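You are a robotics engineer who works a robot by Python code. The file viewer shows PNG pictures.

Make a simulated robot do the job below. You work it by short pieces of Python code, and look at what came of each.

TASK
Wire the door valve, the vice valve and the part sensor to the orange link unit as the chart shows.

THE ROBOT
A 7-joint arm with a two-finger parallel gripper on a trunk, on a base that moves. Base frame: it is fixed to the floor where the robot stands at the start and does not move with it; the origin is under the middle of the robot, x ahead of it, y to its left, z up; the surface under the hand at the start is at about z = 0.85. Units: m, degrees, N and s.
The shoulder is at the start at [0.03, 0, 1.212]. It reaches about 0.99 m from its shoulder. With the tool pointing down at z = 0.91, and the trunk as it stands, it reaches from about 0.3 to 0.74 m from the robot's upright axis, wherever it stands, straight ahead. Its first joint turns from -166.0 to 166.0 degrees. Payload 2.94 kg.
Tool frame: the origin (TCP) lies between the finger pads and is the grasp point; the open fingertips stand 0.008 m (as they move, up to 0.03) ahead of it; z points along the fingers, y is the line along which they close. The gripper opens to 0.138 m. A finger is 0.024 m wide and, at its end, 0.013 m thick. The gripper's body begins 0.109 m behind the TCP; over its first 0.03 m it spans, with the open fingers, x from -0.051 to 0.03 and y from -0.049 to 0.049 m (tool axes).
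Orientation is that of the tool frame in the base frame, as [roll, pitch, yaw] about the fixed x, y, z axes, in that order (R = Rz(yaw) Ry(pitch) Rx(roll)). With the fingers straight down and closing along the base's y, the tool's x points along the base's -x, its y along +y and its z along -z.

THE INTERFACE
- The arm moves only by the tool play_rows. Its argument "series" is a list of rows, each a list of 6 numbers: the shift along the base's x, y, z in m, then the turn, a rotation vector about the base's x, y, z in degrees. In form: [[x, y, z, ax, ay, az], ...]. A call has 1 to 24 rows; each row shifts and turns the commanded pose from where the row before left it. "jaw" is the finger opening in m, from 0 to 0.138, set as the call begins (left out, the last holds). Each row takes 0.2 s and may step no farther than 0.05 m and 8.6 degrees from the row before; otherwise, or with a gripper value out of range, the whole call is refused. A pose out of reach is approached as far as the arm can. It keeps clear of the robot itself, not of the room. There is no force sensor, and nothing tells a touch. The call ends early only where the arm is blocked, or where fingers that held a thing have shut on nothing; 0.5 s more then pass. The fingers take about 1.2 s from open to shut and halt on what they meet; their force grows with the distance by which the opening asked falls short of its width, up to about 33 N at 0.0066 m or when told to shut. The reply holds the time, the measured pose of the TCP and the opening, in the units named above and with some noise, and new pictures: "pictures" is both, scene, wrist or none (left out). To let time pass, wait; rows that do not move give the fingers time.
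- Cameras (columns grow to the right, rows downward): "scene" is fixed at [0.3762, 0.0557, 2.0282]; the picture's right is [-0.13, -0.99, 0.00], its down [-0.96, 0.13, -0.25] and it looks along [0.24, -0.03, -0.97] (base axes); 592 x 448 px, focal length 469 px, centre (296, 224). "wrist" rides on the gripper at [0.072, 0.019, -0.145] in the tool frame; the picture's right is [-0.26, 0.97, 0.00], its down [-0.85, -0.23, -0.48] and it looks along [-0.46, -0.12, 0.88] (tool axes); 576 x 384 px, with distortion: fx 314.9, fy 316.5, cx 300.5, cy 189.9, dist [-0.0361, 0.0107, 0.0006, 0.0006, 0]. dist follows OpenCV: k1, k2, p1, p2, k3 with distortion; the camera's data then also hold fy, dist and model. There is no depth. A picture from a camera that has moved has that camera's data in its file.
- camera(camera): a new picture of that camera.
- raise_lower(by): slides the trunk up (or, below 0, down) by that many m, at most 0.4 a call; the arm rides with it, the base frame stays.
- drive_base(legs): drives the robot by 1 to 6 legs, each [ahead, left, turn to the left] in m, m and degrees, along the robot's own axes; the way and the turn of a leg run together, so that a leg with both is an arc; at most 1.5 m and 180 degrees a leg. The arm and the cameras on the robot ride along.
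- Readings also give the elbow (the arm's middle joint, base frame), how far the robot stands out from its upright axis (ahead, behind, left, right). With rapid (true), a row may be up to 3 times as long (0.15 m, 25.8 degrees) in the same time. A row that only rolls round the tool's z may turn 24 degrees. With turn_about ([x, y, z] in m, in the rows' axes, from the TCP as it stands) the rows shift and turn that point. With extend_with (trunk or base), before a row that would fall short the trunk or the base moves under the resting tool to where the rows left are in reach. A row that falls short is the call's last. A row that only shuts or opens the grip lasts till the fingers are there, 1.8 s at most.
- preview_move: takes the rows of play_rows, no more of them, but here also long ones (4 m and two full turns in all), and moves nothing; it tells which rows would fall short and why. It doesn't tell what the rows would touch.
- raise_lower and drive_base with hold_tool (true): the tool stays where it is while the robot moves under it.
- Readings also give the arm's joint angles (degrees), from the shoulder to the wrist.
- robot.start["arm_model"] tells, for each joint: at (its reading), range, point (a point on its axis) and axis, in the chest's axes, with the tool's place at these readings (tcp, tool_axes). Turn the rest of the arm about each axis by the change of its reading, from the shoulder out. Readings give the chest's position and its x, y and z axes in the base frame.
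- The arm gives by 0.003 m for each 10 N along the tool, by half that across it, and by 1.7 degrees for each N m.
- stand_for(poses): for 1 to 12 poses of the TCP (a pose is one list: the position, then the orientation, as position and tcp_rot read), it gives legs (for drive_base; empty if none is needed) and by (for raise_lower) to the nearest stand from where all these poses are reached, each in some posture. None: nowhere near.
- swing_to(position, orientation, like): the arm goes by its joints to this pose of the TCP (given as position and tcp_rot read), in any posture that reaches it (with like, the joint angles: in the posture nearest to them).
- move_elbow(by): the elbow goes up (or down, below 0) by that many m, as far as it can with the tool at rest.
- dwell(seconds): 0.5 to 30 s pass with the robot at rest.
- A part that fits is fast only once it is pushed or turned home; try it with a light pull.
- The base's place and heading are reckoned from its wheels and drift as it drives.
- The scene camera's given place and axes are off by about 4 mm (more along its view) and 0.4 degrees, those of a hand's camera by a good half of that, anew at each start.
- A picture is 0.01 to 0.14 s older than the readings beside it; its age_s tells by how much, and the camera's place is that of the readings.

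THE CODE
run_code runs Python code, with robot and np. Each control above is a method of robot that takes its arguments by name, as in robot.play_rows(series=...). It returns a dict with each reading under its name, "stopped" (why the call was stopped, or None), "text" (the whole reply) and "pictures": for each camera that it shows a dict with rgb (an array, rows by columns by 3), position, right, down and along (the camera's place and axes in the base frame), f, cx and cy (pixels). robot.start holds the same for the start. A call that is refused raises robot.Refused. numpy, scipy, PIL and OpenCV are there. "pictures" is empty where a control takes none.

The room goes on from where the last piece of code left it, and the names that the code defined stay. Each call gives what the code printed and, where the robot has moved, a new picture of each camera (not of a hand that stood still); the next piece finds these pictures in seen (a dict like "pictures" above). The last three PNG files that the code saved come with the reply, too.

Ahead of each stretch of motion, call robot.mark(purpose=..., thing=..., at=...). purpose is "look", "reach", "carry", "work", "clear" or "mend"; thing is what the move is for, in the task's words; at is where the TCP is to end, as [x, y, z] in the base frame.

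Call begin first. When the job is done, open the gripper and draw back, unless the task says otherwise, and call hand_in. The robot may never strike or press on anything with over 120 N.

Request:
begin()

```text
The code runs in /workdir/runs/start0.
time: 0.0
position: [0.4933, -0.1179, 1.2445]
tcp_rot: [-180.0, 0.0, 180.0]
opening: 0.1379
joint angles: [-1.1, 16.1, -19.4, 85.5, 5.4, 79.2, -18.7]
elbow: [0.1599, -0.0097, 1.5484]
trunk travel left (down, up): [-0.432, 0.021]
robot x, y, heading: [0.0031, 0.0007, -0.1]
stands out: [0.545, 0.283, 0.283, 0.283]
chest position: [0.0003, -0.0001, 1.2126]
chest axes: [[1.0, 0.0, 0.0], [0.0, 1.0, 0.0], [0.0, 0.0, 1.0]]
at 0 s; pictures: scene, wrist
```

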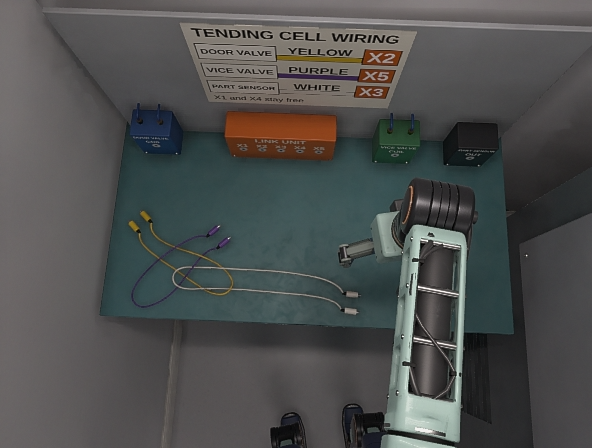

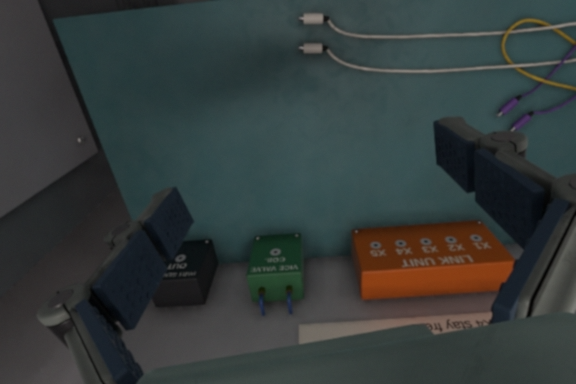

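```python
from PIL import Image
import cv2
s=robot.start
for k,v in s.items():
    if k!='pictures': print(k,v)
for c,p in s['pictures'].items():
    print(c,{k:v for k,v in p.items() if k!='rgb'})
def save(rgb,name,box=None,sc=3):
    im=Image.fromarray(np.asarray(rgb).astype(np.uint8))
    if box: im=im.crop(box)
    im=im.resize((int(im.width*sc),int(im.height*sc)),Image.BICUBIC); im.save(name)
save(s['pictures']['scene']['rgb'],'a.png',(90,10,520,180),4)
save(s['pictures']['scene']['rgb'],'b.png',(100,190,380,330),6)
save(s['pictures']['wrist']['rgb'],'c.png',None,3)
```

```text
stopped None
text time: 0.0
position: [0.4933, -0.1179, 1.2445]
tcp_rot: [-180.0, 0.0, 180.0]
opening: 0.1379
joint angles: [-1.1, 16.1, -19.4, 85.5, 5.4, 79.2, -18.7]
elbow: [0.1599, -0.0097, 1.5484]
trunk travel left (down, up): [-0.432, 0.021]
robot x, y, heading: [0.0031, 0.0007, -0.1]
stands out: [0.545, 0.283, 0.283, 0.283]
chest position: [0.0003, -0.0001, 1.2126]
chest axes: [[1.0, 0.0, 0.0], [0.0, 1.0, 0.0], [0.0, 0.0, 1.0]]
time 0.0
position [0.4933, -0.1179, 1.2445]
tcp_rot [-180.0, 0.0, 180.0]
opening 0.1379
joint angles [-1.1, 16.1, -19.4, 85.5, 5.4, 79.2, -18.7]
elbow [0.1599, -0.0097, 1.5484]
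trunk travel left (down, up) [-0.432, 0.021]
robot x, y, heading [0.0031, 0.0007, -0.1]
stands out [0.545, 0.283, 0.283, 0.283]
chest position [0.0003, -0.0001, 1.2126]
chest axes [[1.0, 0.0, 0.0], [0.0, 1.0, 0.0], [0.0, 0.0, 1.0]]
arm_model {'at': [-1.08, 16.13, -19.45, 85.55, 5.39, 79.24, -18.68], 'range': [[-164.0, 164.0], [-84.0, 118.0], [-147.0, 147.0], [2.0, 147.0], [-164.0, 164.0], [-115.0, 115.0], [-172.0, 172.0]], 'point': [[0.03, 0.0, -0.14], [0.03, 0.0, 0.0], [0.06, 0.0006, 0.1037], [0.1612, -0.0089, 0.3369], [0.2725, -0.0431, 0.3494], [0.494, -0.1179, 0.305], [0.494, -0.1179, 0.235]], 'axis': [[0.0, 0.0, -1.0], [-0.0189, 0.9998, 0.0], [0.2778, 0.0053, 0.9606], [0.3019, 0.9488, -0.0925], [0.9308, -0.3144, -0.1866], [0.32, 0.9474, -0.0002], [0.0, -0.0002, -1.0]], 'slides': [False, False, False, False, False, False, False], 'tcp': [0.494, -0.118, 0.033], 'tool_axes': [[-1.0, -0.0004, 0.0], [-0.0004, 1.0, -0.0002], [0.0, -0.0002, -1.0]]}
scene {'position': array([0.3762, 0.0557, 2.0282]), 'right': array([-0.1347, -0.9909,  0.    ]), 'down': array([-0.9603,  0.1305, -0.2467]), 'along': array([ 0.2444, -0.0332, -0.9691]), 'f': 468.6, 'cx': 296.0, 'cy': 224.0, 'age_s': 0.116}
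wrist {'position': array([ 0.4214, -0.0991,  1.3913]), 'right': array([ 2.615e-01,  9.652e-01, -6.000e-04]), 'down': array([ 0.8496, -0.2298,  0.4748]), 'along': array([ 0.458 , -0.1247, -0.8802]), 'f': 314.9, 'cx': 300.5, 'cy': 189.9, 'fy': 316.5, 'dist': array([-0.0361,  0.0107,  0.0006,  0.0006,  0.    ]), 'model': 'radial', 'age_s': 0.036}
at 0 s; pictures: a.png, b.png, c.png
```

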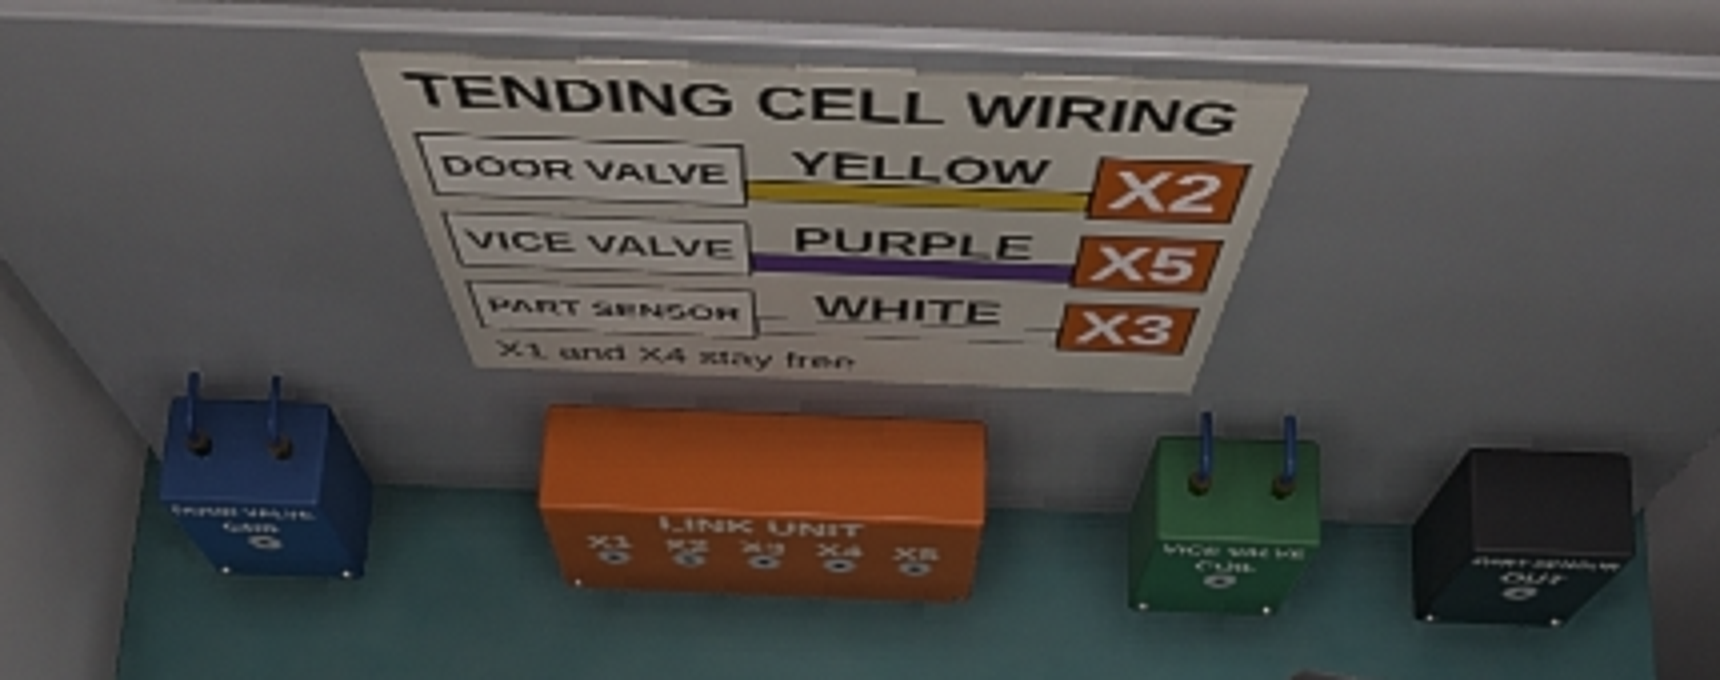

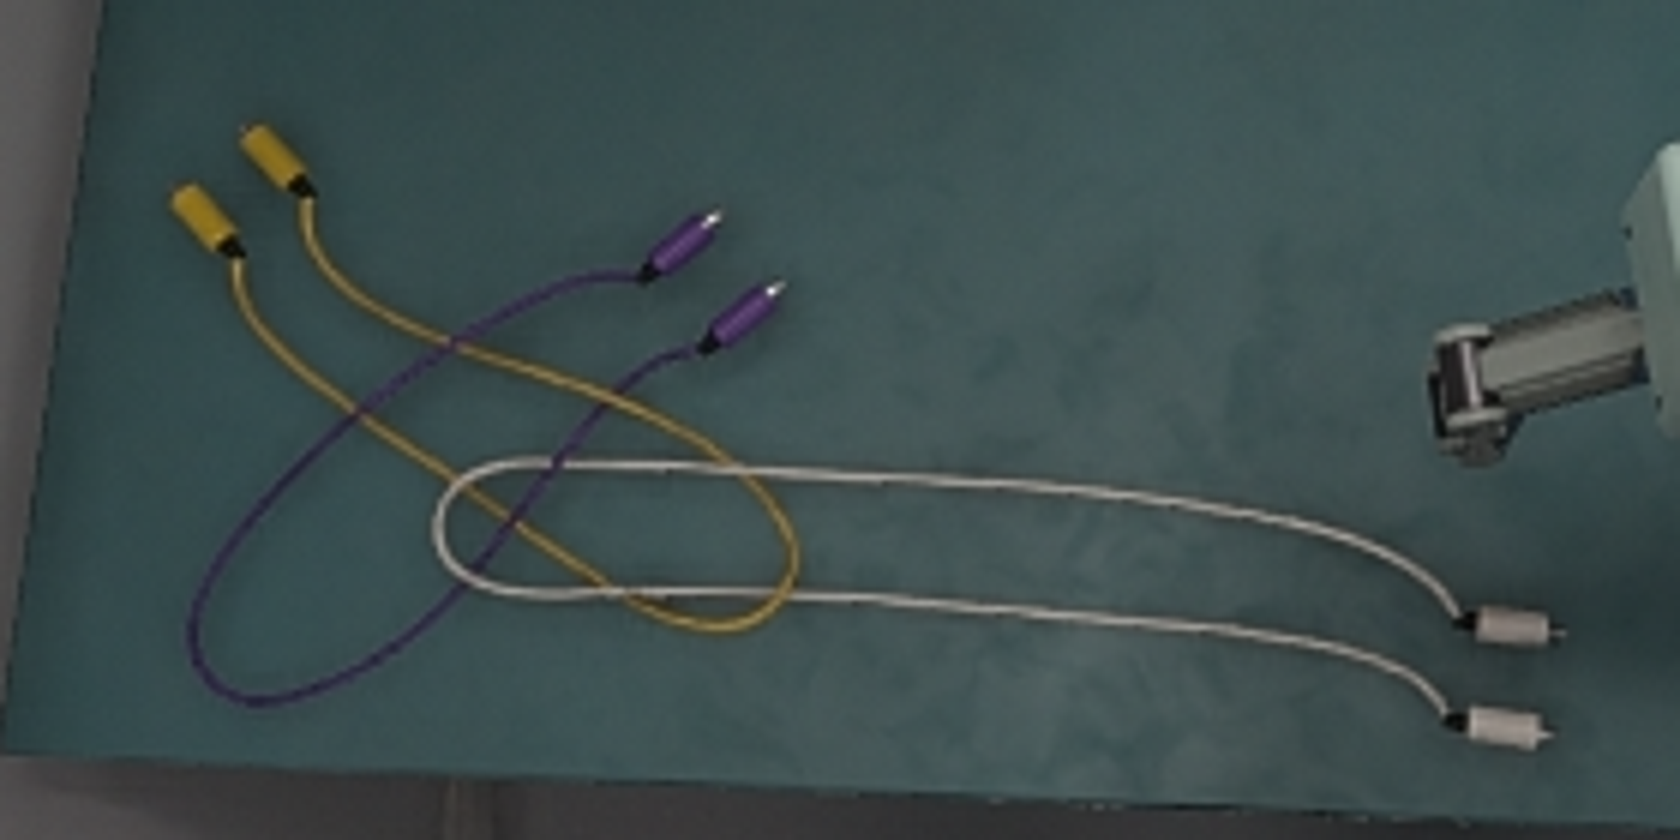

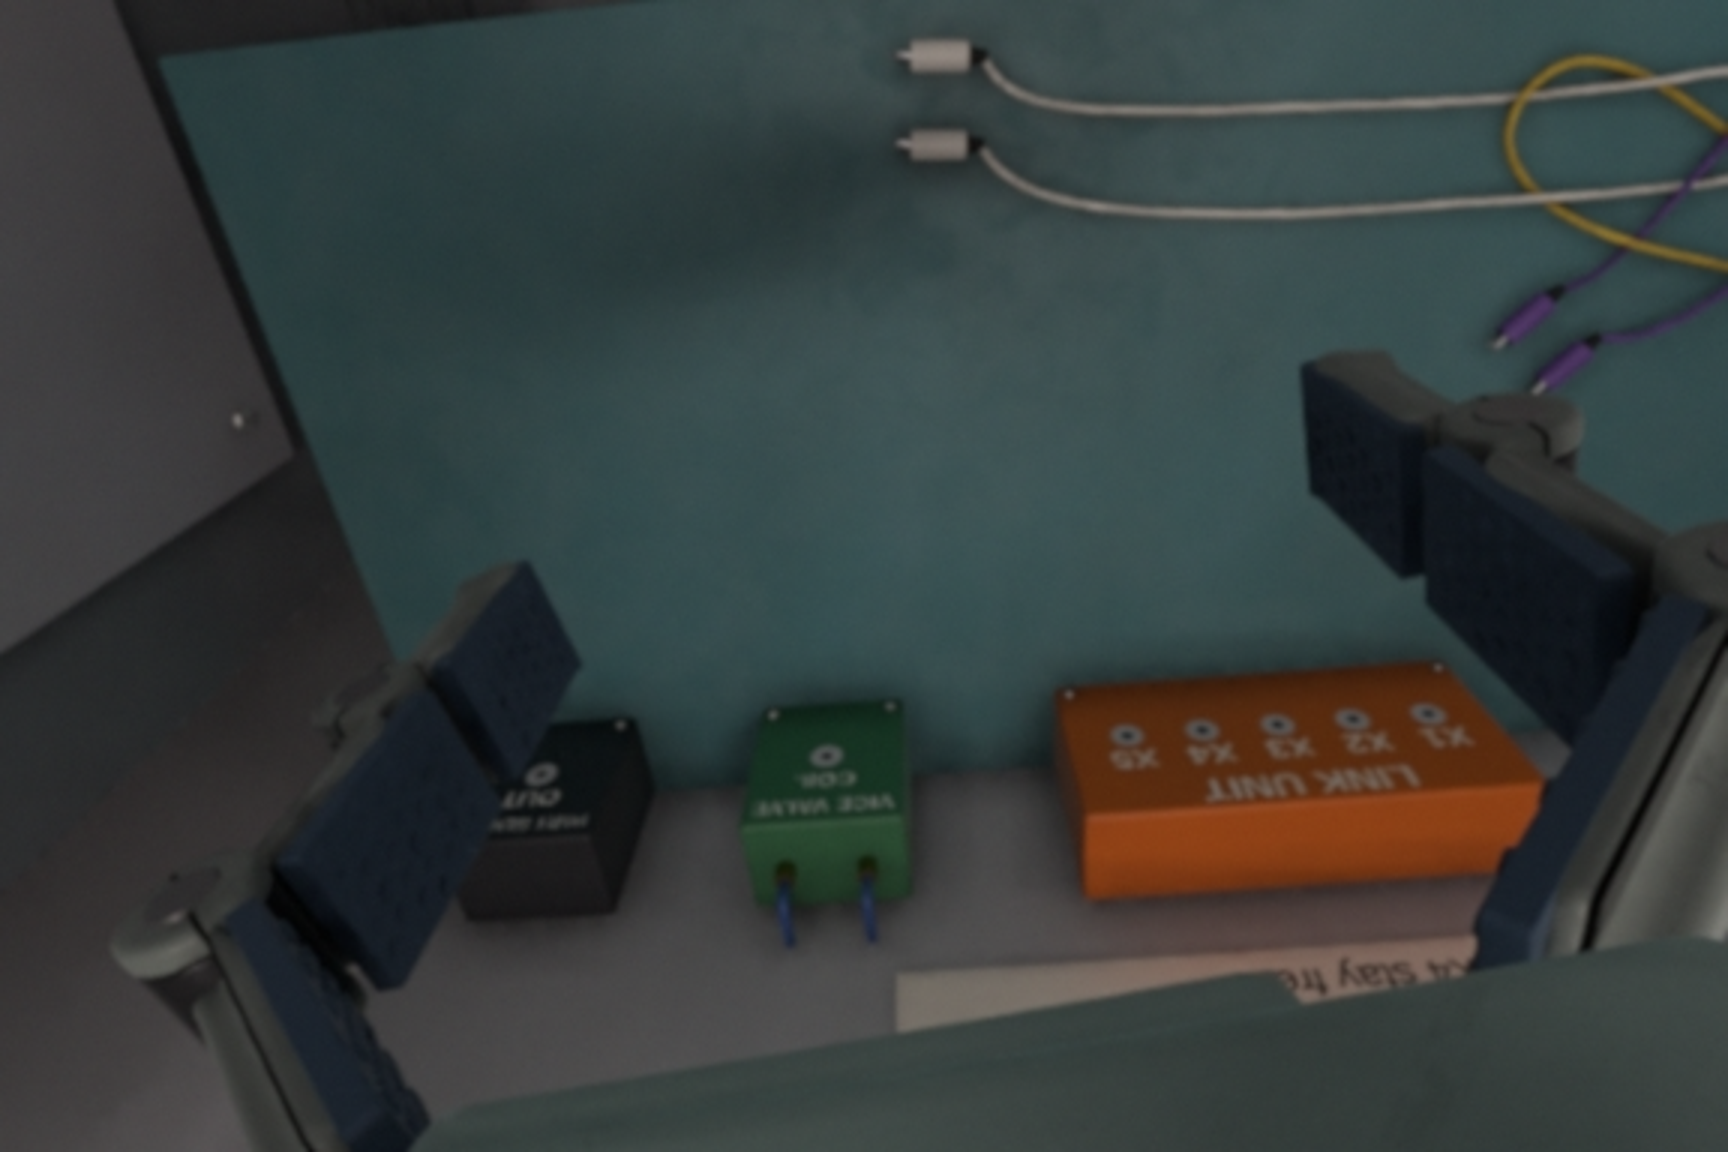

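```python
from scipy.spatial.transform import Rotation as Rot
def snap(cam,n=6):
    ps=[robot.camera(camera=cam) for i in range(n)]
    pics=[r['pictures'][cam] for r in ps]
    p=dict(pics[-1])
    p['rgb']=np.mean([q['rgb'].astype(float) for q in pics],0)
    for k in ['position','right','down','along']:
        p[k]=np.mean([q[k] for q in pics],0)
    p['readings']=[{k:v for k,v in r.items() if k not in('pictures',)} for r in ps]
    return p
def ray(p,uv):
    u,v=uv
    if 'dist' in p:
        K=np.array([[p['f'],0,p['cx']],[0,p['fy'],p['cy']],[0,0,1]])
        x,y=cv2.undistortPoints(np.array([[[u,v]]],float),K,np.array(p['dist']))[0,0]
    else:
        x,y=(u-p['cx'])/p['f'],(v-p['cy'])/p['f']
    d=p['right']*x+p['down']*y+p['along']
    return np.array(p['position']),d/np.linalg.norm(d)
def proj(p,X):
    X=np.atleast_2d(X)-p['position']
    c=np.stack([X@p['right'],X@p['down'],X@p['along']],1)
    if 'dist' in p:
        K=np.array([[p['f'],0,p['cx']],[0,p['fy'],p['cy']],[0,0,1]])
        return cv2.projectPoints(c,np.zeros(3),np.zeros(3),K,np.array(p['dist']))[0][:,0]
    return np.stack([p['cx']+p['f']*c[:,0]/c[:,2],p['cy']+p['f']*c[:,1]/c[:,2]],1)
def onz(p,uv,z):
    o,d=ray(p,uv); return o+d*(z-o[2])/d[2]
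def tri(*pu):
    A=np.zeros((3,3));b=np.zeros(3);rs=[]
    for p,uv in pu:
        o,d=ray(p,uv);M=np.eye(3)-np.outer(d,d);A+=M;b+=M@o;rs.append((o,M))
    X=np.linalg.solve(A,b)
    return X,[float(np.linalg.norm(M@(X-o))) for o,M in rs]
S0=snap('scene',10);W0=snap('wrist',10)
print(W0['readings'][-1])
print({k:W0[k] for k in ['position','right','down','along']})
from PIL import ImageDraw
def zoom(p,box,sc,name=None,gain=1.0,step=10,marks=None):
    rgb=p['rgb'] if isinstance(p,dict) else p
    x0,y0,x1,y1=[int(round(v)) for v in box]
    im=Image.fromarray(np.clip(rgb*gain,0,255).astype(np.uint8)).crop((x0,y0,x1,y1))
    im=im.resize((int(im.width*sc),int(im.height*sc)),Image.BICUBIC)
    d=ImageDraw.Draw(im)
    for x in range((x0//step+1)*step,x1,step):
        X=(x-x0+.5)*sc; d.line([(X,0),(X,8)],fill=(255,255,0)); d.text((X+2,8),str(x),fill=(255,255,0))
    for y in range((y0//step+1)*step,y1,step):
        Y=(y-y0+.5)*sc; d.line([(0,Y),(8,Y)],fill=(255,255,0)); d.text((10,Y-5),str(y),fill=(255,255,0))
    if marks is not None:
        for u,v in marks:
            X=(u-x0+.5)*sc;Y=(v-y0+.5)*sc
            d.line([(X-4,Y),(X+4,Y)],fill=(255,0,0));d.line([(X,Y-4),(X,Y+4)],fill=(255,0,0))
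    if name: im.save(name)
    return im
zoom(S0,(215,105,345,170),12,'a.png',1.5)
zoom(S0,(100,195,260,320),10,'b.png',1.8)
zoom(W0,(340,210,520,305),9,'c.png',1.6)
```

```text
{'stopped': None, 'text': 'taken', 'taken': ''}
{'position': array([ 0.4214, -0.0991,  1.3913]), 'right': array([ 2.615e-01,  9.652e-01, -6.000e-04]), 'down': array([ 0.8496, -0.2298,  0.4748]), 'along': array([ 0.458 , -0.1247, -0.8802])}
at 0 s; pictures: a.png, b.png, c.png
```

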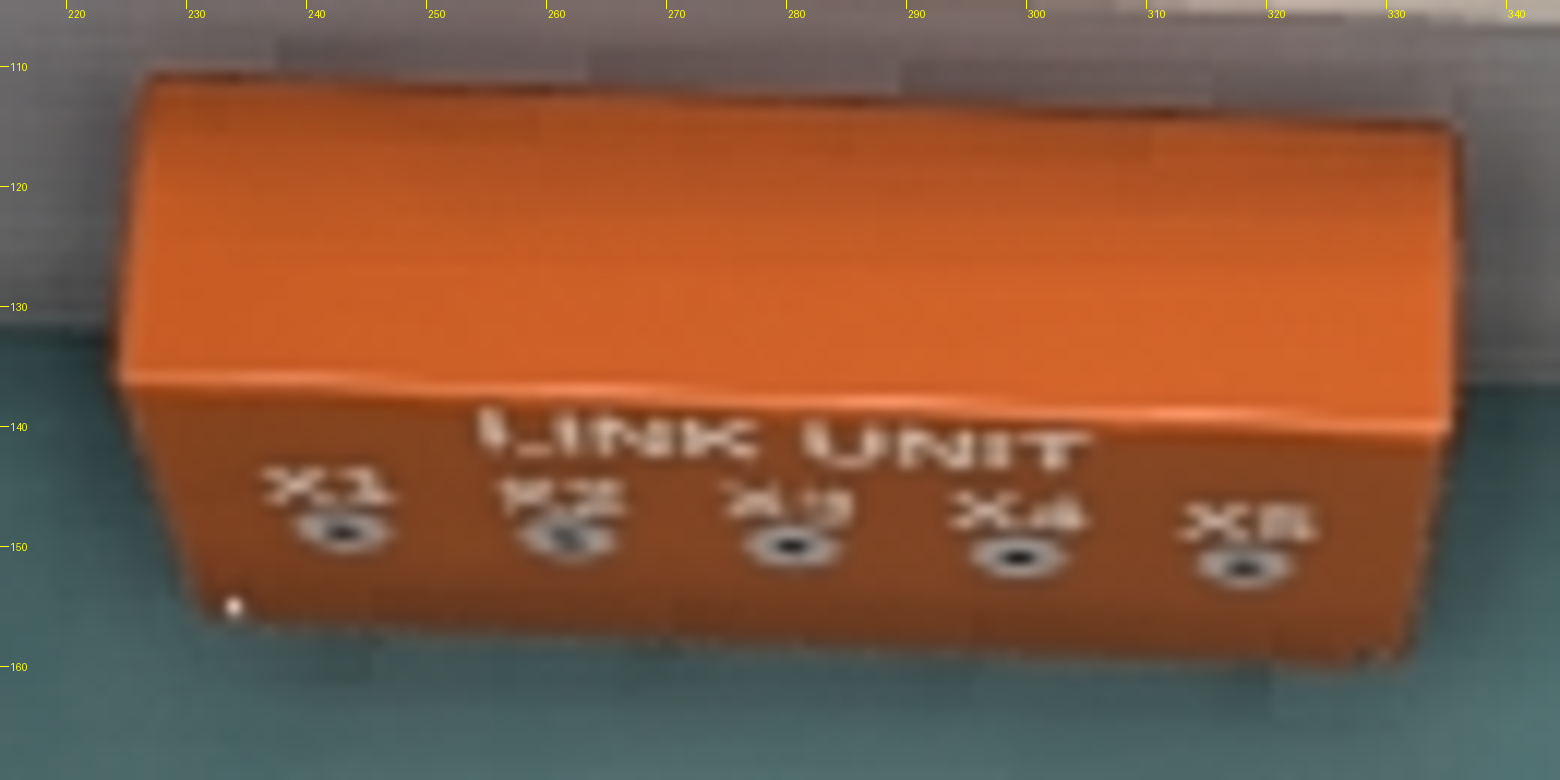

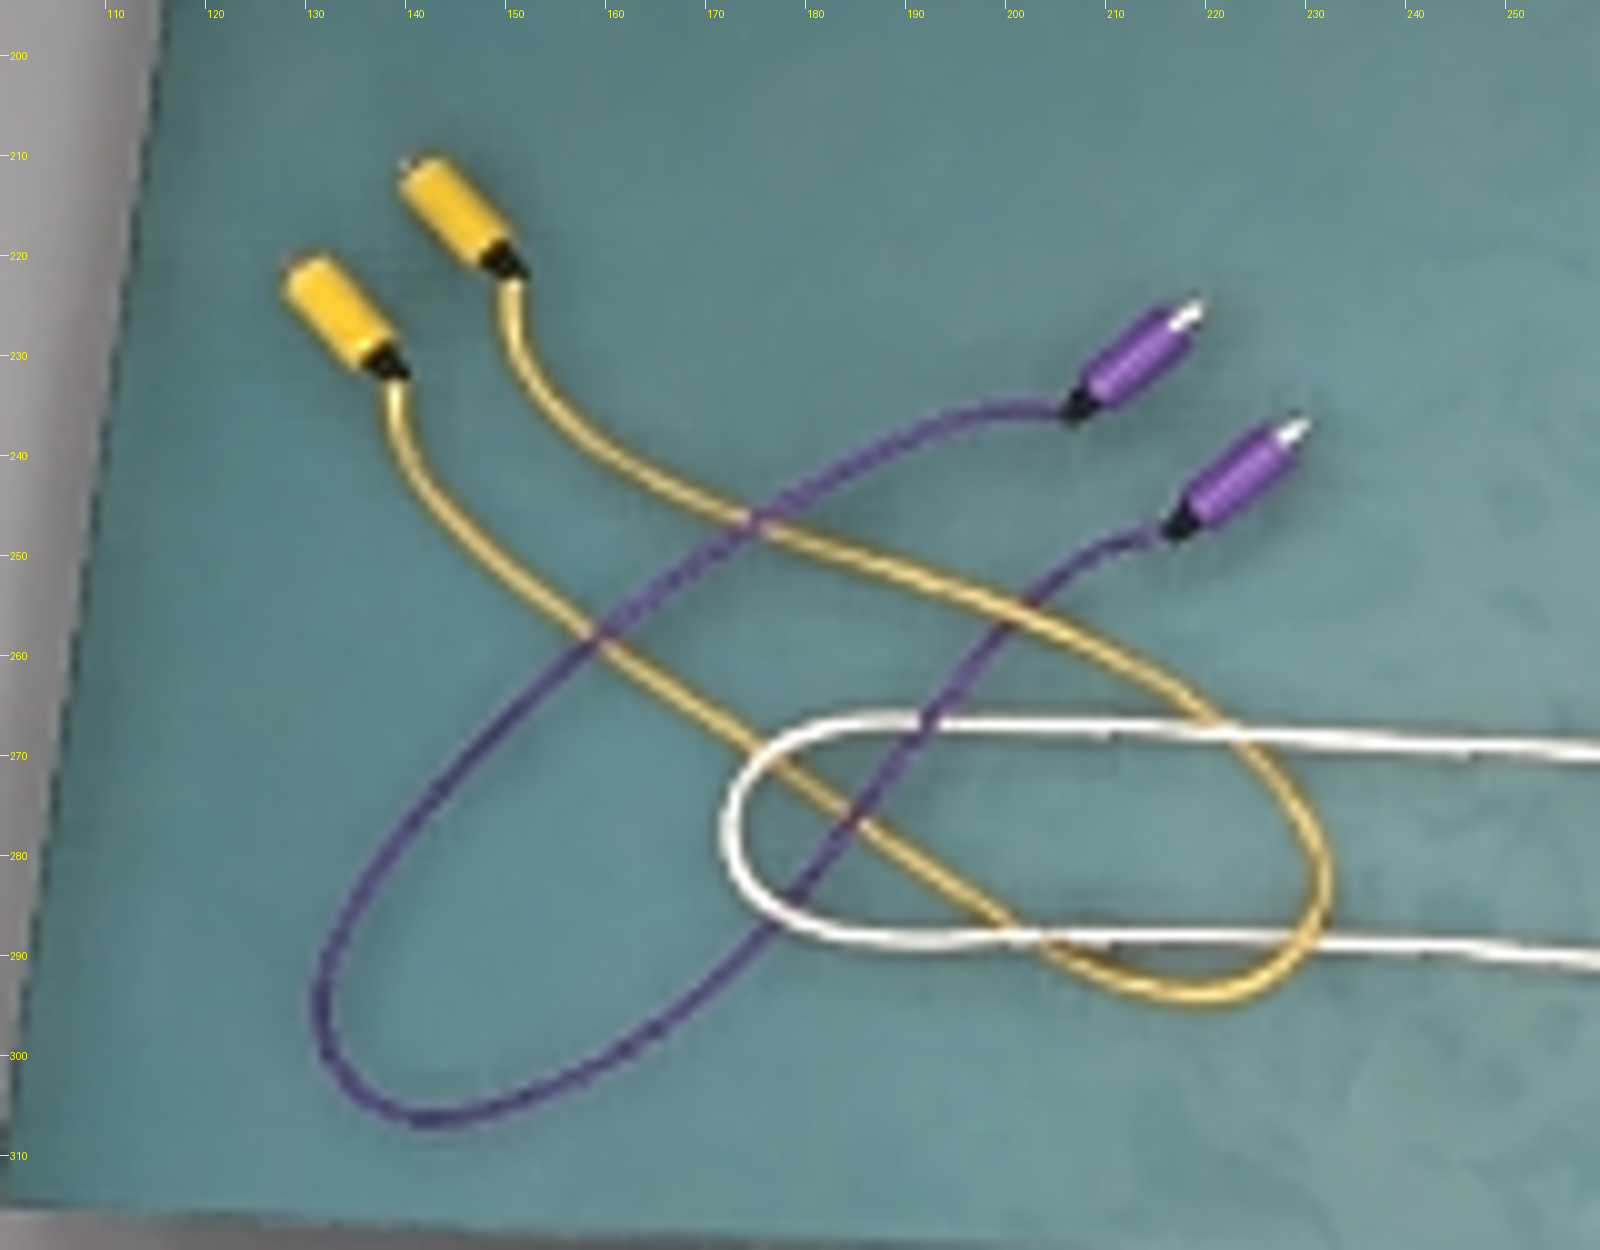

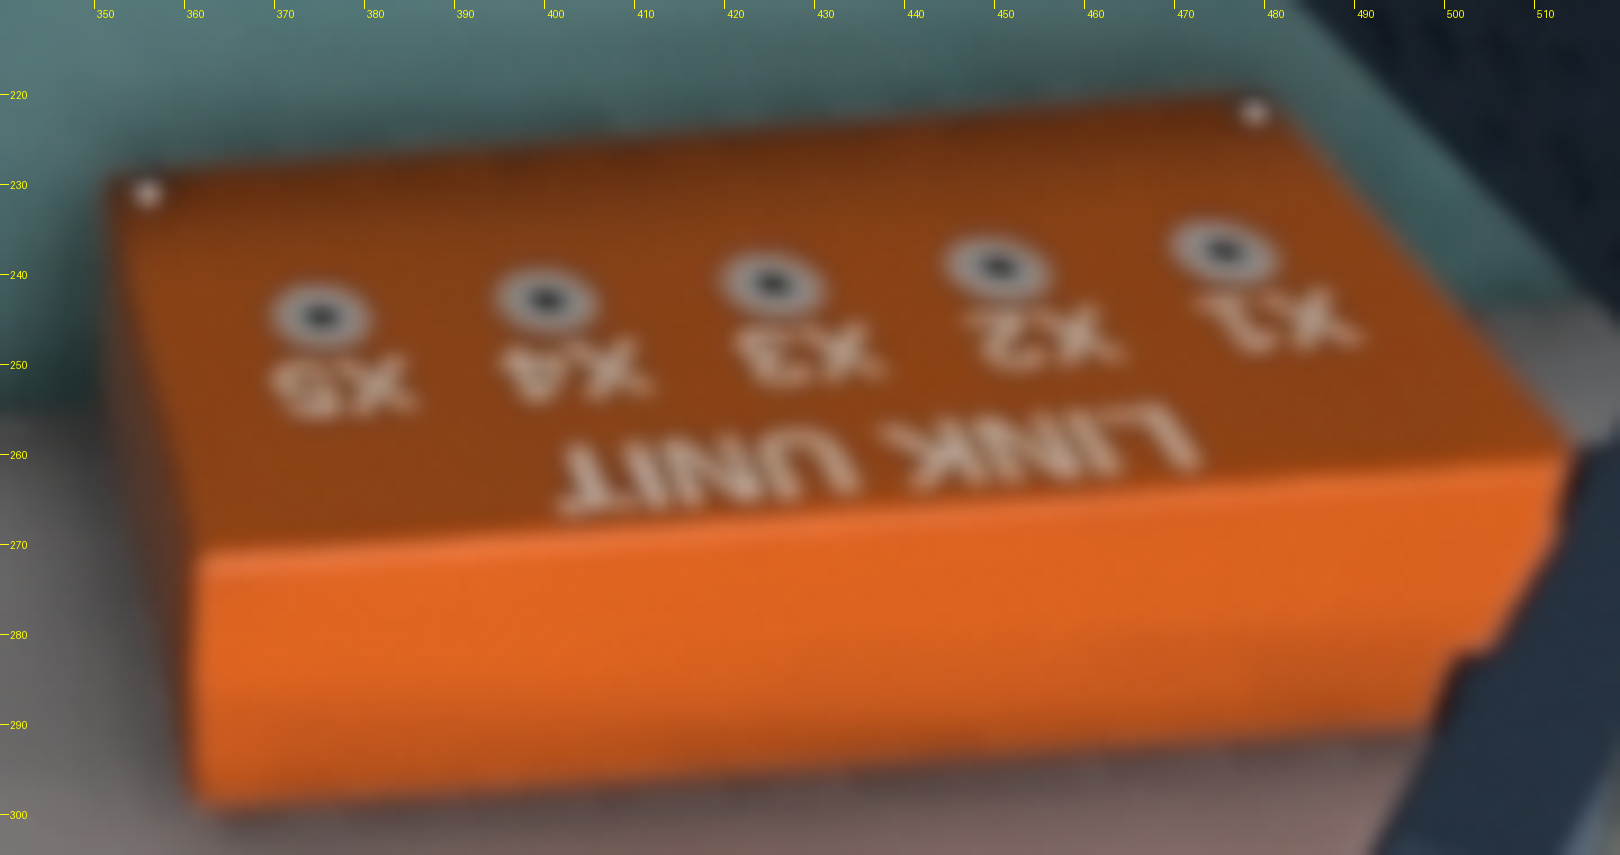

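```python
np.set_printoptions(precision=4,suppress=True,linewidth=150)
def z2(box,sc,X,Y): return (box[0]+X/sc-.5,box[1]+Y/sc-.5)
A=lambda X,Y:z2((215,105),12,X,Y); C=lambda X,Y:z2((340,210),9,X,Y); B=lambda X,Y:z2((100,195),10,X,Y)
pairs={'X1':(A(343,532),C(1224,251)),'X2':(A(568,539),C(998,268)),'X3':(A(793,546),C(773,284)),'X4':(A(1019,557),C(546,301)),'X5':(A(1245,567),C(321,317)),
'screwL':(A(234,607),C(1254,112)),'topL':(A(120,377),C(1572,460)),'topR':(A(1448,428),C(200,563)),'botR':(A(1408,662),C(105,178)),'botL':(A(200,617),C(1268,90)),'backR':(A(1455,128),C(195,808))}
for k,(a,b) in pairs.items(): print(k,*tri((S0,a),(W0,b)))
zoom(S0,(360,105,510,175),10,'a.png',1.8)
zoom(W0,(140,220,320,320),9,'b.png',1.8)
im1=zoom(S0,(320,275,380,325),14,None,1.4); im2=zoom(W0,(285,5,345,65),12,None,1.4); im3=zoom(W0,(485,80,545,140),12,None,1.6)
def hcat(ims,name):
    W=sum(i.width for i in ims);H=max(i.height for i in ims);o=Image.new('RGB',(W,H));x=0
    for i in ims:o.paste(i,(x,0));x+=i.width
    o.save(name)
hcat([im1,im2,im3],'c.png')
```

```text
X1 [0.8746 0.1304 0.8975] [0.006288610749683519, 0.006288610749683359]
X2 [0.8678 0.0827 0.8952] [0.006231780203950104, 0.0062317802039501095]
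X3 [0.8613 0.0348 0.8922] [0.006223471751637057, 0.006223471751636845]
X4 [ 0.854  -0.0138  0.8896] [0.005649694225157478, 0.005649694225157255]
X5 [ 0.847  -0.0626  0.8865] [0.005237313918552162, 0.005237313918552268]
screwL [0.8806 0.1601 0.8487] [0.0072881628813633295, 0.007288162881363389]
topL [0.8858 0.1675 0.9637] [0.005627472450161275, 0.005627472450161251]
topR [ 0.8437 -0.1013  0.9562] [0.004672811769861362, 0.004672811769861205]
botR [ 0.8464 -0.1028  0.8197] [0.00582779200499713, 0.0058277920049971815]
botL [0.884  0.1687 0.8378] [0.0071316257624162716, 0.007131625762416453]
backR [ 0.9102 -0.1136  0.9578] [0.003970687571728537, 0.003970687571728418]
at 0 s; pictures: a.png, b.png
```

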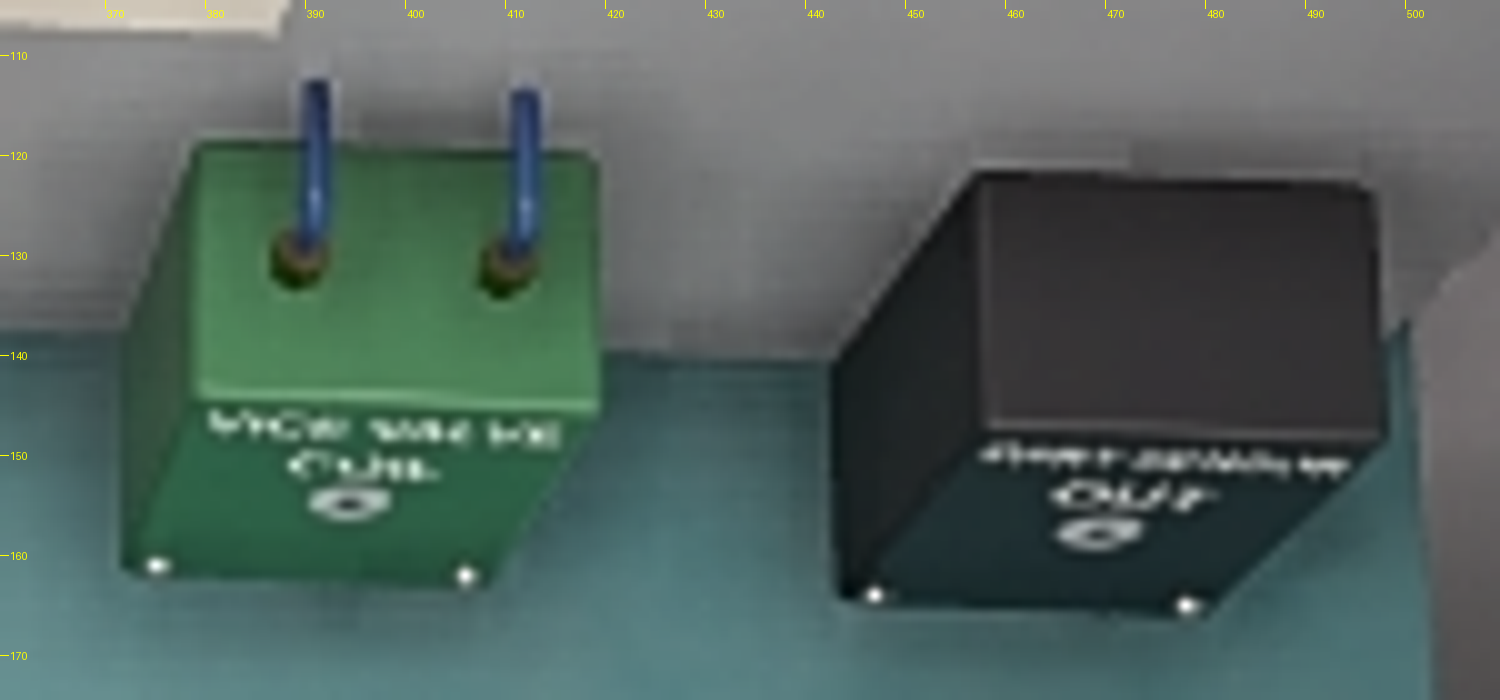

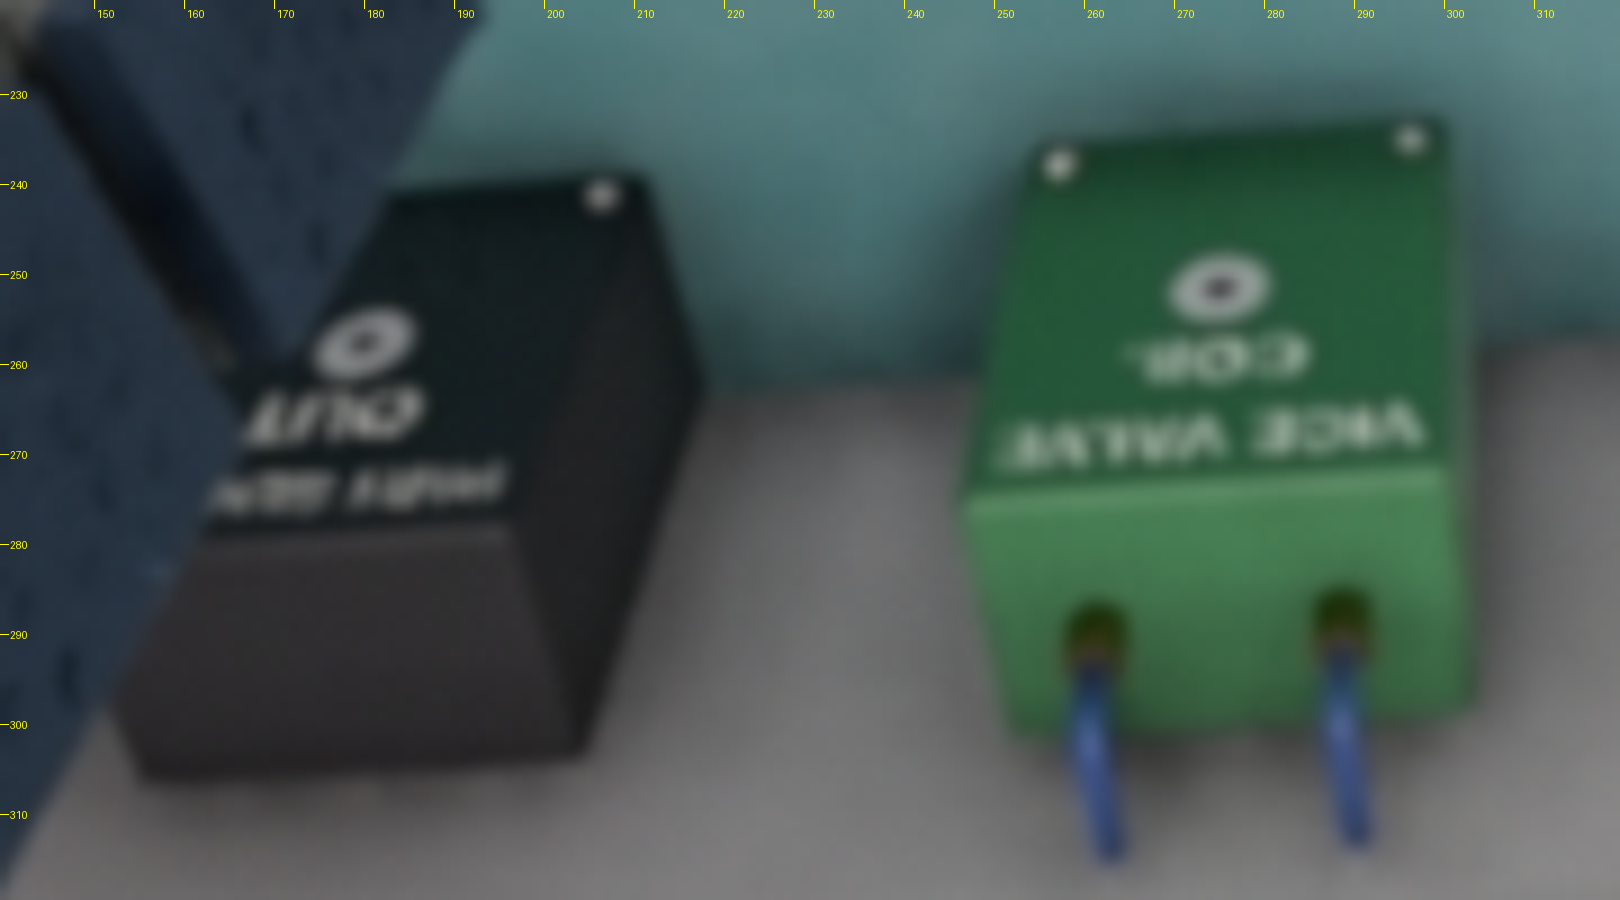

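```python
im1=zoom(S0,(320,275,380,325),12,None,1.4); im2=zoom(W0,(285,5,345,65),12,None,1.4); im3=zoom(W0,(485,80,545,140),12,None,1.6)
hcat([im1,im2],'a.png')
hcat([im3,zoom(S0,(120,95,190,165),11,None,1.8)],'b.png')
zoom(S0,(0,0,592,448),2.8,'c.png',1.6,step=50)
```

```text
at 0 s; pictures: a.png, b.png, c.png
```

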